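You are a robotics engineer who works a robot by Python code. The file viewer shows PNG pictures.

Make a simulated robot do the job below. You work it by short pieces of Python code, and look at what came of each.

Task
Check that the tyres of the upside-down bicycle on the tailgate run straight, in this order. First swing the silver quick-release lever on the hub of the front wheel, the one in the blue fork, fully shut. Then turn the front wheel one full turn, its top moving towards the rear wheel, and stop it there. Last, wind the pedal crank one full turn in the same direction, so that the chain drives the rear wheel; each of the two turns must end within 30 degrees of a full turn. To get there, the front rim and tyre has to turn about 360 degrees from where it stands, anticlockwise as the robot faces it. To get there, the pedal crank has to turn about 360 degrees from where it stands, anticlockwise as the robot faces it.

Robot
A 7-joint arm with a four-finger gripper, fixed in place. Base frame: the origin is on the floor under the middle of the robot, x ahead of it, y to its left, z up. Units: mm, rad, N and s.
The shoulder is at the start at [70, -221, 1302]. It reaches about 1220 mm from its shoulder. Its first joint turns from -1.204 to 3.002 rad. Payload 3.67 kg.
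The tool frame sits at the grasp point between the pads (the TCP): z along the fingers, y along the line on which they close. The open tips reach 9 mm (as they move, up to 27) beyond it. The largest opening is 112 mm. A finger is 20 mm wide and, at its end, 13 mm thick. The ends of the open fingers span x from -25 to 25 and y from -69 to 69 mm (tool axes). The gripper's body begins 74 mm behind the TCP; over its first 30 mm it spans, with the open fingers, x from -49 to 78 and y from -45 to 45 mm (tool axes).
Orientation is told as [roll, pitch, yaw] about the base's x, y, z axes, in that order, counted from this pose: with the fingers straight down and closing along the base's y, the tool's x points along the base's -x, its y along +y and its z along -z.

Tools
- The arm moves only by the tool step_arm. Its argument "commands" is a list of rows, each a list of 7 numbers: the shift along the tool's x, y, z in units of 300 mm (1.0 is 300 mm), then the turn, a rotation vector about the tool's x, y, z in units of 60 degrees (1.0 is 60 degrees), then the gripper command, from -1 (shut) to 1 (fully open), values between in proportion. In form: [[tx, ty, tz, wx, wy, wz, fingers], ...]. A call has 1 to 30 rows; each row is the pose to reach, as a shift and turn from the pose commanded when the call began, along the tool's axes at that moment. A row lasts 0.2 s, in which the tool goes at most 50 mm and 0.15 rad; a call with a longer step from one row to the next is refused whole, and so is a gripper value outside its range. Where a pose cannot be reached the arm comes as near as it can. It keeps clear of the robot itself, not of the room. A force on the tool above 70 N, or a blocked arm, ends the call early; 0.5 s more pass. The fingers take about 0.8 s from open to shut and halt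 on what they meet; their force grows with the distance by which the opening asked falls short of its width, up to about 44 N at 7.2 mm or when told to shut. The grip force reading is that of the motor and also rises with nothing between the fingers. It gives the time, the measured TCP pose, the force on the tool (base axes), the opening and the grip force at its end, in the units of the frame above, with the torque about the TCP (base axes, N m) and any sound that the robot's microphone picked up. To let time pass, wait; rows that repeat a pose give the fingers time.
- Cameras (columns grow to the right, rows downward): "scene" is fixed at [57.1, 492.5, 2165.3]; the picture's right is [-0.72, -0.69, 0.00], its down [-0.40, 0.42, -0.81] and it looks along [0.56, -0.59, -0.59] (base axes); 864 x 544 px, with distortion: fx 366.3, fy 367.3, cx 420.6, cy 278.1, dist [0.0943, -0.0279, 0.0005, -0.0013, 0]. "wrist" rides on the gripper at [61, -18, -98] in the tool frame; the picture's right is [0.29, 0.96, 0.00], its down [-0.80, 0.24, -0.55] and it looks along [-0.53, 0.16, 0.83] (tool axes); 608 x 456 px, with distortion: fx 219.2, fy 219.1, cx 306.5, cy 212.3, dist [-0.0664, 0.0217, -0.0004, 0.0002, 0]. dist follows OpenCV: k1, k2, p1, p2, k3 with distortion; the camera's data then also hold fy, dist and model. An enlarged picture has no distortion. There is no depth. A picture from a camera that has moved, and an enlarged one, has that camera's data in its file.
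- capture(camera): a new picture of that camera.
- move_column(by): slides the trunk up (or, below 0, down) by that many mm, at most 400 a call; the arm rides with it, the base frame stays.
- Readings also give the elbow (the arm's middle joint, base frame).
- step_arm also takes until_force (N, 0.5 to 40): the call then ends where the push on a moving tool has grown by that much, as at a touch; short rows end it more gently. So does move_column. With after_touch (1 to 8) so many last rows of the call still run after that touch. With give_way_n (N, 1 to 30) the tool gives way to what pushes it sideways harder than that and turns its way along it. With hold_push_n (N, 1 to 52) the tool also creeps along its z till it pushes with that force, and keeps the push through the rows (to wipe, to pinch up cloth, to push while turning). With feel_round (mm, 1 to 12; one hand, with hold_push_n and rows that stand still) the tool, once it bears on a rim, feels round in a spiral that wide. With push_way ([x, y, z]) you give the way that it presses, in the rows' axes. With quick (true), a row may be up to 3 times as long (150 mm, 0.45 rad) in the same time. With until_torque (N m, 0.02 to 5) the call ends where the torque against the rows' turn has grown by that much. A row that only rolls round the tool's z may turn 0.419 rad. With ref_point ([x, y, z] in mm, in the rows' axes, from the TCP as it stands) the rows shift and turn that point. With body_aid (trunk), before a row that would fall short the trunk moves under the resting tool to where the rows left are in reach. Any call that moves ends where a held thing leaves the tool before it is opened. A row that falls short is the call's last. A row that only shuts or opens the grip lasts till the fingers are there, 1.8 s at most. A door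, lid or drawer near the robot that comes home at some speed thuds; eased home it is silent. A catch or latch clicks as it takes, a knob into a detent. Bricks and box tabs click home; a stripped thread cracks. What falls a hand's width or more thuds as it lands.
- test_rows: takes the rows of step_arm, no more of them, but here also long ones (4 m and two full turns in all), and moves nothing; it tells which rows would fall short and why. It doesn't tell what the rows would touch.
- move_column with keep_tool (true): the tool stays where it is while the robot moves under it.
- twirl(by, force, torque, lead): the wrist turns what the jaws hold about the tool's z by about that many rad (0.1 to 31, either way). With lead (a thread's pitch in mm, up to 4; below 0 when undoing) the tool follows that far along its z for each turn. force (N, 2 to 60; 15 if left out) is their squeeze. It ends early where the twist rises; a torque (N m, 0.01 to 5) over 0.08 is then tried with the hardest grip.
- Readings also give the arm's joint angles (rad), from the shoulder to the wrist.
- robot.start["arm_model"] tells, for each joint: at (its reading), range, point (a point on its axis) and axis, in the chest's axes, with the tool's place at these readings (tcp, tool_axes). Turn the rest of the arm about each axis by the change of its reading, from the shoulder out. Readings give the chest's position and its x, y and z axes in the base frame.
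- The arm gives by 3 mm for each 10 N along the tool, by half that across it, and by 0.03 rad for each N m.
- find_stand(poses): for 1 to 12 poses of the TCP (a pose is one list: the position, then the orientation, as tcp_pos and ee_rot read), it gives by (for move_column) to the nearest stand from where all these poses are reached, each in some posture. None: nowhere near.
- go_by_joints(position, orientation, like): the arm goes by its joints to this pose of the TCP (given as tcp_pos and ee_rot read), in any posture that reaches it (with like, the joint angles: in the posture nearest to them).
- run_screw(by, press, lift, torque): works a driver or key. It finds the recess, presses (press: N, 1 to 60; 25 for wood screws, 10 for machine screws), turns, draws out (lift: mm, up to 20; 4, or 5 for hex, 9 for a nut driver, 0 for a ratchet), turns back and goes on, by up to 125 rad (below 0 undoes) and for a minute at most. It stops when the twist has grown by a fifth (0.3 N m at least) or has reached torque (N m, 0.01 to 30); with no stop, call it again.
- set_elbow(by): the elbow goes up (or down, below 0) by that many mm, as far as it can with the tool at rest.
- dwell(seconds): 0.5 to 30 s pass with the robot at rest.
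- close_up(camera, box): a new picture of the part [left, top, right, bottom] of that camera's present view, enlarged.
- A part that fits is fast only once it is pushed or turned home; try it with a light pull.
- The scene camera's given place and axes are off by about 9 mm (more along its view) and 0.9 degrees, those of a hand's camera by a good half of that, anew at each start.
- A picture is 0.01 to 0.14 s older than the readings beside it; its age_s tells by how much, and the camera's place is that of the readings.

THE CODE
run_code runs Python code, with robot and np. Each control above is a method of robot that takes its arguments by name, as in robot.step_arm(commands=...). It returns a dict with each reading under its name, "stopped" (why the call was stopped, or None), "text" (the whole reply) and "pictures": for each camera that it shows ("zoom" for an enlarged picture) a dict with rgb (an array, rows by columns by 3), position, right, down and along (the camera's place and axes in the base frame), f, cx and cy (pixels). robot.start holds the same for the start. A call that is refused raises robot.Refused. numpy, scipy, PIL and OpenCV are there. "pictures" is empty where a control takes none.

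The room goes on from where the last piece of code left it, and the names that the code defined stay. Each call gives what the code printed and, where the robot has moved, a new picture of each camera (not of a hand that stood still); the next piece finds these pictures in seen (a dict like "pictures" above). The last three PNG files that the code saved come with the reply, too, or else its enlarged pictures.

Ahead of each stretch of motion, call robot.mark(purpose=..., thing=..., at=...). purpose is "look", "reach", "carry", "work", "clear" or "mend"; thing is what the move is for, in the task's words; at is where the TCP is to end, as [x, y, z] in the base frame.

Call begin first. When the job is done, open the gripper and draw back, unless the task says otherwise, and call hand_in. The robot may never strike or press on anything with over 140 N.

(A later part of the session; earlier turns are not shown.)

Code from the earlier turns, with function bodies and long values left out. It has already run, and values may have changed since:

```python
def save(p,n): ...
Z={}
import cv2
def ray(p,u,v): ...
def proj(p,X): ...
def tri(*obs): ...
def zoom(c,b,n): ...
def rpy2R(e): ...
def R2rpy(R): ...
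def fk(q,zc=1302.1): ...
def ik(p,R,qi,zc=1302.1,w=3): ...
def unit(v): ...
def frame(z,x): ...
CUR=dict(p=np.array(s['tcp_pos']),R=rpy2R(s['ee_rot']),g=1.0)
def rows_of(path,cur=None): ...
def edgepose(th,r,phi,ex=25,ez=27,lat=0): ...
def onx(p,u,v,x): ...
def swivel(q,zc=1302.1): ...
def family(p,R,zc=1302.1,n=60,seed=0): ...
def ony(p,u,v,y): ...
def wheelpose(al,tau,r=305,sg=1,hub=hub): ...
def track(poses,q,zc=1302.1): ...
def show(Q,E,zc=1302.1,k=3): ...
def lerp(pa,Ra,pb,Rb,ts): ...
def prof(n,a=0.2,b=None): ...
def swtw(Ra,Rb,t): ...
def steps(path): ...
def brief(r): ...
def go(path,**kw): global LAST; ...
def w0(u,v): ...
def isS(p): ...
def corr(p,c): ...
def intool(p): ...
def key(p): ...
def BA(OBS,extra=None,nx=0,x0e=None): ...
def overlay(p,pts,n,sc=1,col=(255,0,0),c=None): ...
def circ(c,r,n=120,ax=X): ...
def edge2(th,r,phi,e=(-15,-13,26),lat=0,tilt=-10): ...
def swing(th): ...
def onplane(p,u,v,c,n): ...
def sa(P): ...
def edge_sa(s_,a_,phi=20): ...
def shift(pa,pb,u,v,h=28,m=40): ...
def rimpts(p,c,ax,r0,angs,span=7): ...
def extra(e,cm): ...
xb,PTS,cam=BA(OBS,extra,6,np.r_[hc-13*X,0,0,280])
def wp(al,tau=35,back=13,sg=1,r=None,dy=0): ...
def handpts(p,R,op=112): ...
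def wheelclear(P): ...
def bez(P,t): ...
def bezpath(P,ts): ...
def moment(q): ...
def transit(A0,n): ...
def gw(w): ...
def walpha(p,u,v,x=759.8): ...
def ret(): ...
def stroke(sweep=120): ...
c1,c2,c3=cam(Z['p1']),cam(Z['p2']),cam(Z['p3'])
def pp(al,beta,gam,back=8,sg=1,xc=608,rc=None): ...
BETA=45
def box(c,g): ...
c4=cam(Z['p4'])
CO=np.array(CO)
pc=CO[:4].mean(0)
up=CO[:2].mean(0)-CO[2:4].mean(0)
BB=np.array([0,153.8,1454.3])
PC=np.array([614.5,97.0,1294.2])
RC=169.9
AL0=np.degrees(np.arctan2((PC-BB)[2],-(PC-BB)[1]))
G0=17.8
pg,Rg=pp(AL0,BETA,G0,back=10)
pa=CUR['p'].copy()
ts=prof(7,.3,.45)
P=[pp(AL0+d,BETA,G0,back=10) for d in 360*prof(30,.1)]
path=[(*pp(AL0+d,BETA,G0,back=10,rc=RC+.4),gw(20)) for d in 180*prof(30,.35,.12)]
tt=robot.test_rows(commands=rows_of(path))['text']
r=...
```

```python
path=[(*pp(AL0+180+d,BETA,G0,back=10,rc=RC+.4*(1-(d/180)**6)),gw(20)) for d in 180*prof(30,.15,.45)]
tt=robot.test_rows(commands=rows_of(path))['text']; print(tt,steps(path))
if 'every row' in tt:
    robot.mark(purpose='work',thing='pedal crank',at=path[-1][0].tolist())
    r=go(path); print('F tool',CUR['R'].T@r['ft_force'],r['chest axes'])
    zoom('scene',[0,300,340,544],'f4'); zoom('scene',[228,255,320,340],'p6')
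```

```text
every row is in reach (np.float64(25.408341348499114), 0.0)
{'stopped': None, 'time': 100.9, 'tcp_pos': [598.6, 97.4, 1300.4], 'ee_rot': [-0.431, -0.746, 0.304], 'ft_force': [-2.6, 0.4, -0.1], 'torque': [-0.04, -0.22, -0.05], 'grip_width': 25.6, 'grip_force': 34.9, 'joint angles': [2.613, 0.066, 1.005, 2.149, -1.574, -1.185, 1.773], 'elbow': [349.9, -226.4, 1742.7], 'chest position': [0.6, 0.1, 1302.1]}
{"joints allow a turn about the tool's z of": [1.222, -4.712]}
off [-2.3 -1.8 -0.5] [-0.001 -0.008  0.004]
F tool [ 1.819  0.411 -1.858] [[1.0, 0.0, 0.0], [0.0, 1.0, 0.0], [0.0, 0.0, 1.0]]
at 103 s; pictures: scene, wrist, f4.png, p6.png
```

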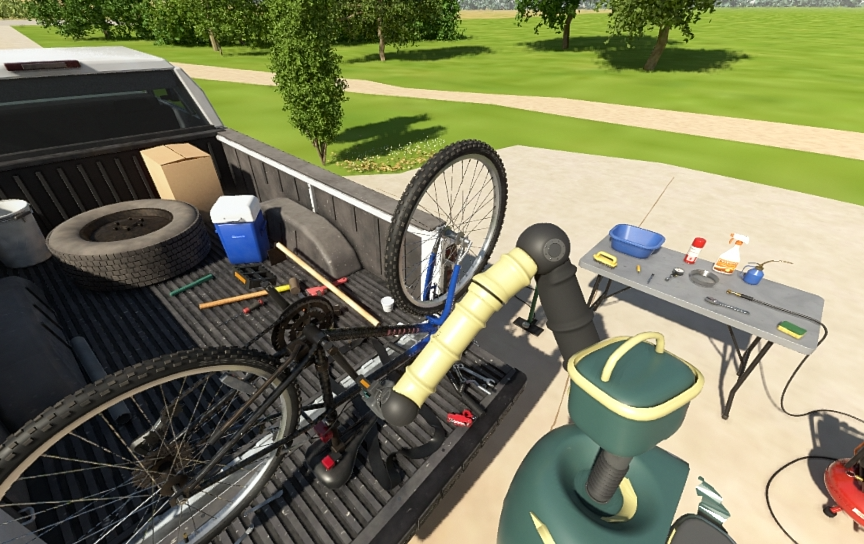

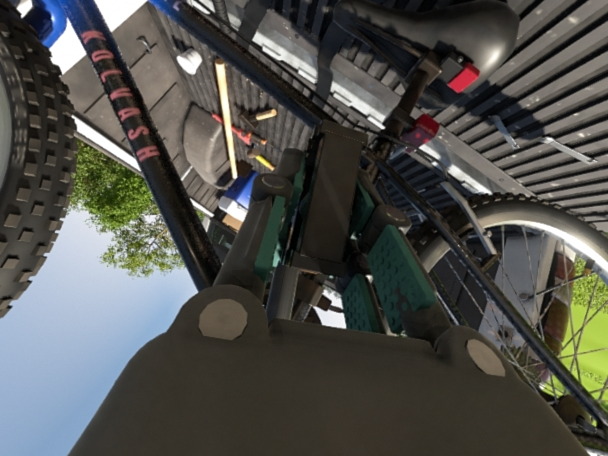

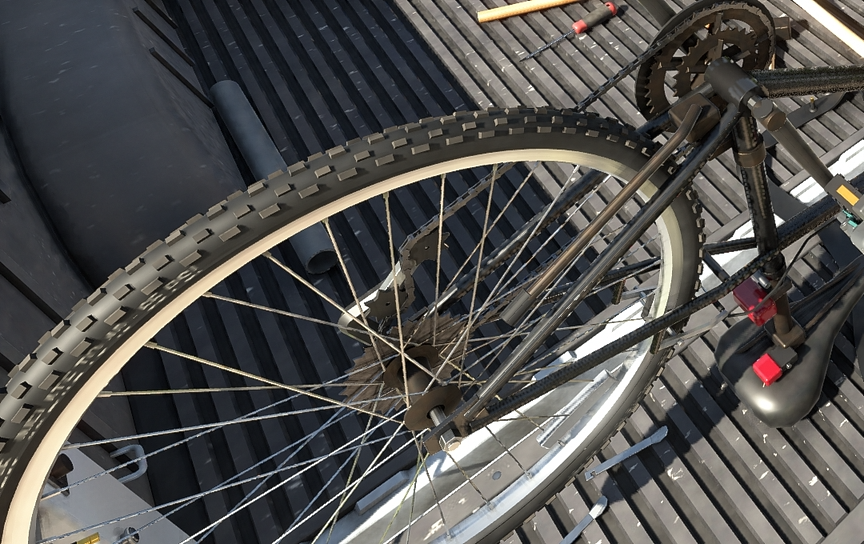

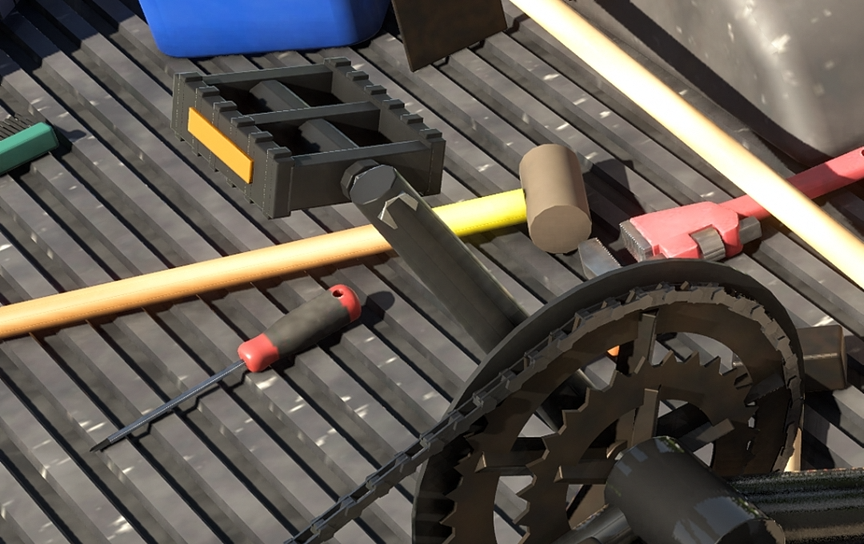

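```python
def rearcrop():
    c=robot.capture(camera='scene'); return cv2.cvtColor(c['pictures']['scene']['rgb'][340:544,0:300],cv2.COLOR_RGB2GRAY).astype(float)
a=rearcrop()
for i in range(2):
    r=robot.dwell(seconds=1.0); b=rearcrop(); print(r['time'],np.abs(a-b).mean().round(2),r['mean force']); a=b
zoom('scene',[0,300,340,544],'f5')
```

```text
106.3 10.98 [-2.33, 0.13, -0.02]
108.3 9.16 [-2.48, -0.09, 0.1]
at 110 s; pictures: scene, wrist, f5.png
```

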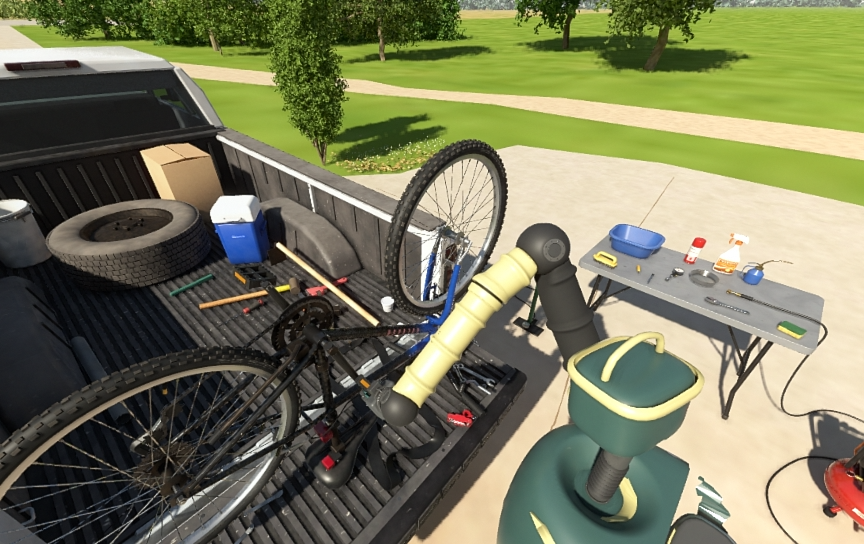

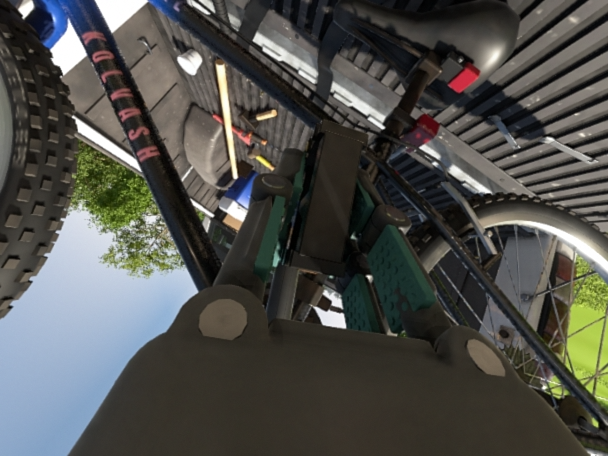

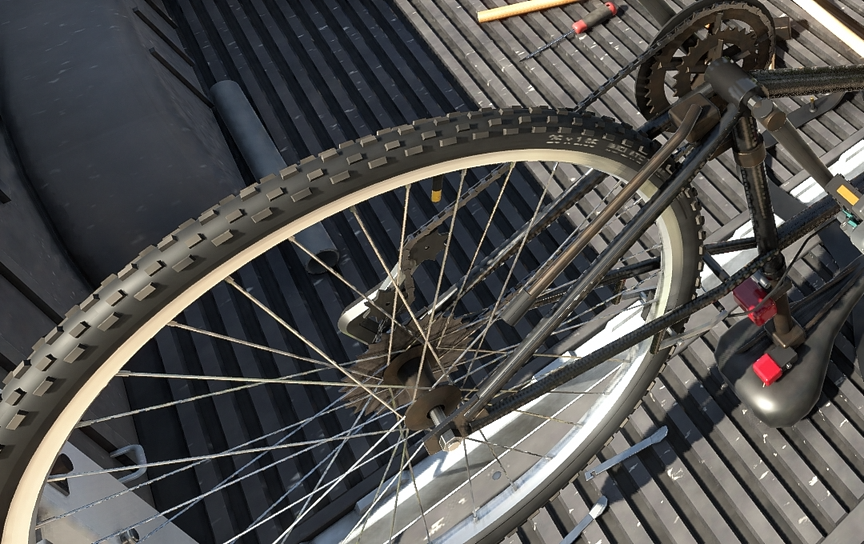

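```python
pa,Ra=CUR['p'].copy(),CUR['R'].copy()
pe=pa-Ra[:,2]*170+np.array([-10,-25,0])
ts=prof(10,.3,.4)
B,_=bezpath([pa,pa-Ra[:,2]*120,pe],ts)
path=[(pa,Ra,gw(40)),(pa,Ra,gw(65))]+[(b,Ra,gw(min(112,80+80*t))) for b,t in zip(B,ts)]
tt=robot.test_rows(commands=rows_of(path))['text']; print(tt,steps(path))
if 'every row' in tt:
    robot.mark(purpose='clear',thing='pedal crank',at=pe.tolist())
    r=go(path)
    a=rearcrop(); r=robot.dwell(seconds=1.0); b=rearcrop(); print(r['time'],np.abs(a-b).mean().round(2))
    zoom('scene',[228,255,320,340],'p7'); zoom('scene',[370,130,530,330],'y8'); zoom('scene',[0,300,340,544],'f6')
```

```text
every row is in reach (np.float64(26.94919469748821), 0.0)
{'stopped': None, 'time': 115.1, 'tcp_pos': [469.9, 111.5, 1416.1], 'ee_rot': [-0.429, -0.739, 0.298], 'ft_force': [0.2, 0.0, 0.3], 'torque': [0.03, -0.02, 0.0], 'grip_width': 110.7, 'grip_force': 0.1, 'joint angles': [2.705, 0.176, 1.325, 2.196, -1.33, -1.442, 1.71], 'elbow': [295.4, -279.1, 1766.4], 'chest position': [-0.2, -0.5, 1301.3]}
{"joints allow a turn about the tool's z of": [1.396, -4.712]}
off [-0.8  0.6  0.7] [-0.002 -0.001 -0.001]
116.1 0.79
at 116 s; pictures: scene, wrist, p7.png, y8.png, f6.png
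```

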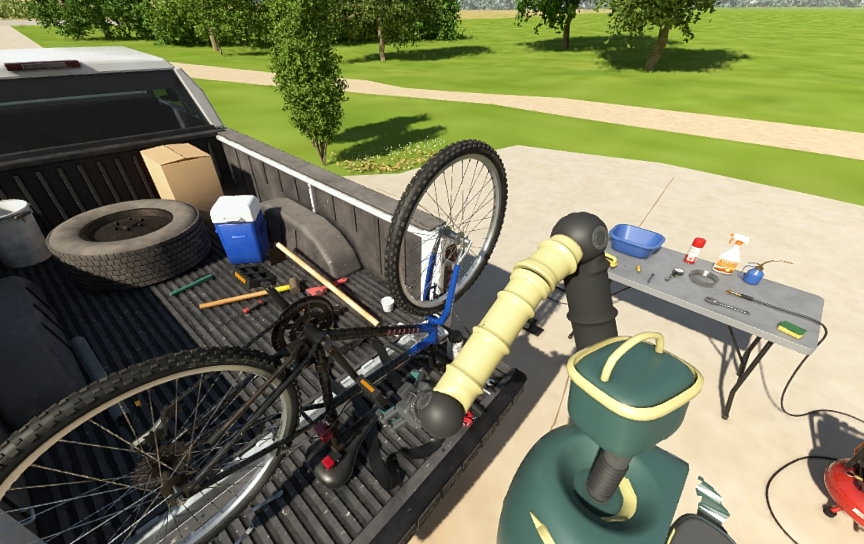

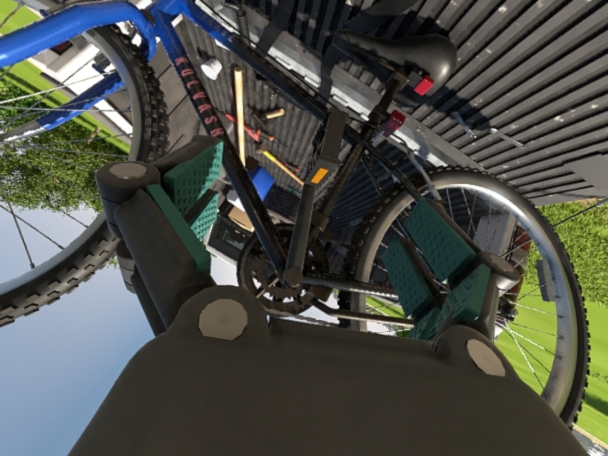

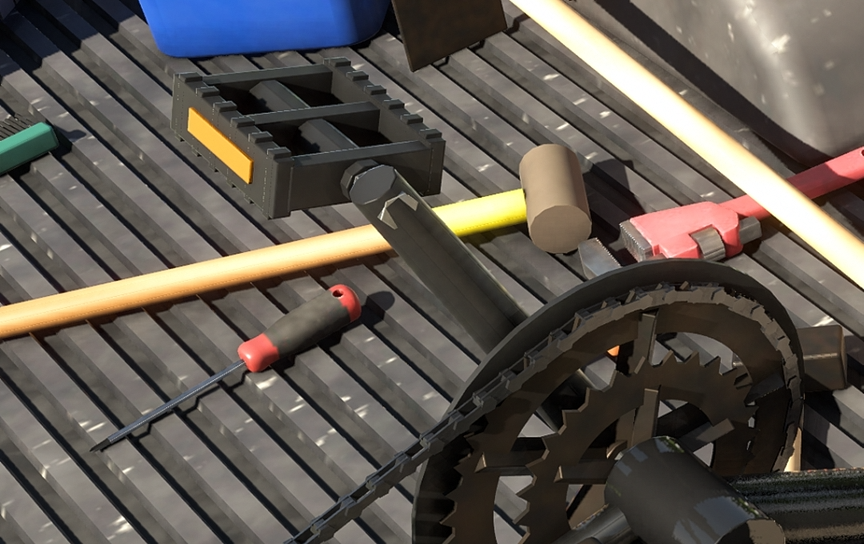

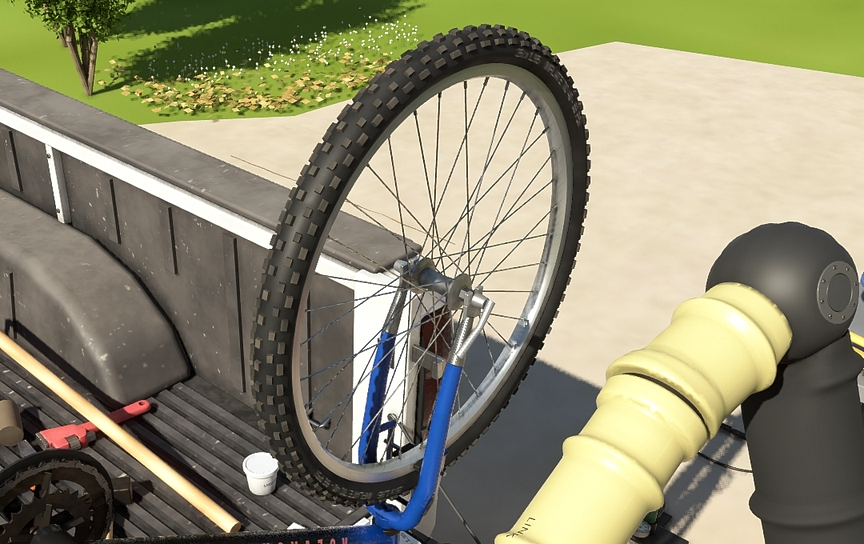

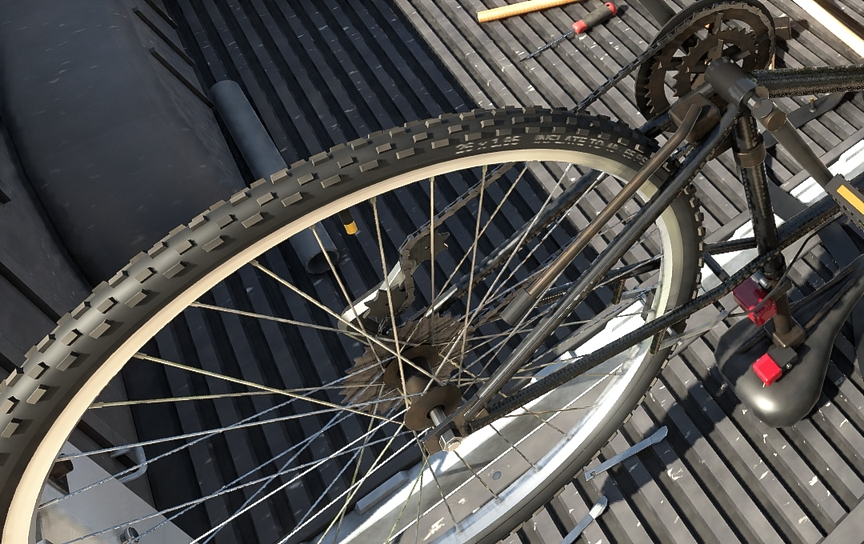

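```python
zoom('scene',[440,135,515,215],'s5'); print('front tyre',shift(Z['s'],Z['s5'],490,110))
print('rear nut',shift(Z['f'],Z['f6'],452,441,10),'saddle',shift(Z['f'],Z['f6'],768,370,15))
a=onx(cam(Z['p3']),377,181,836)-BB; b=onx(cam(Z['p7']),372,185,836)-BB; print('crank beyond a full turn',np.degrees(np.arctan2(b[2],-b[1])-np.arctan2(a[2],-a[1])).round(1))
zoom('scene',[440,228,490,268],'z10'); print('lever',shift(Z['z8'],Z['z10'],365,445,20),shift(Z['z8'],Z['z10'],510,195,20))
```

```text
front tyre (-4, -2, 0.94)
rear nut (0, 0, 0.99) saddle (0, 0, 0.99)
crank beyond a full turn 0.7
lever (0, 0, 0.99) (0, 0, 1.0)
at 116 s; pictures: s5.png, z10.png
```

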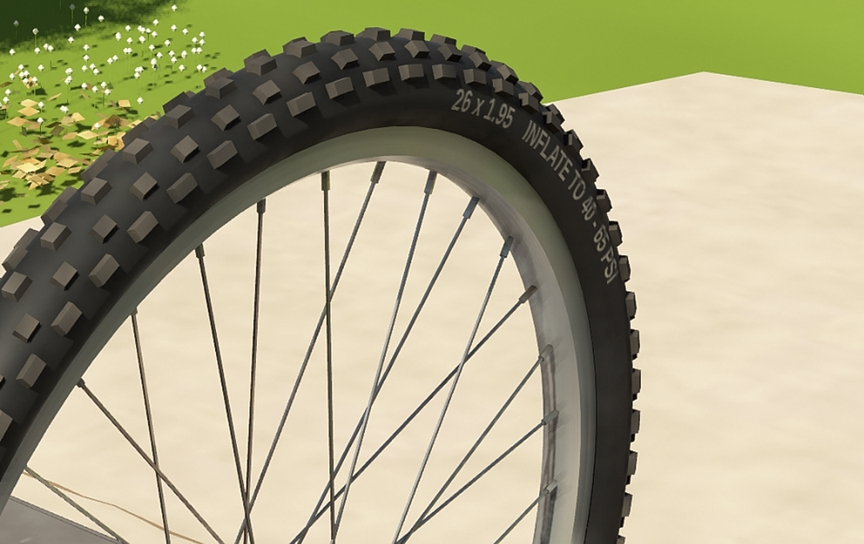

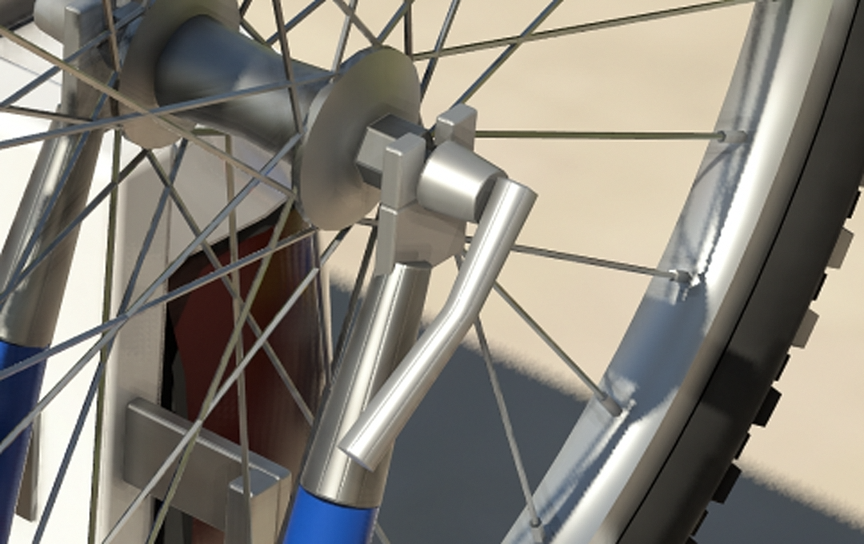

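Request:
hand_in()

```text
Handed in.
```

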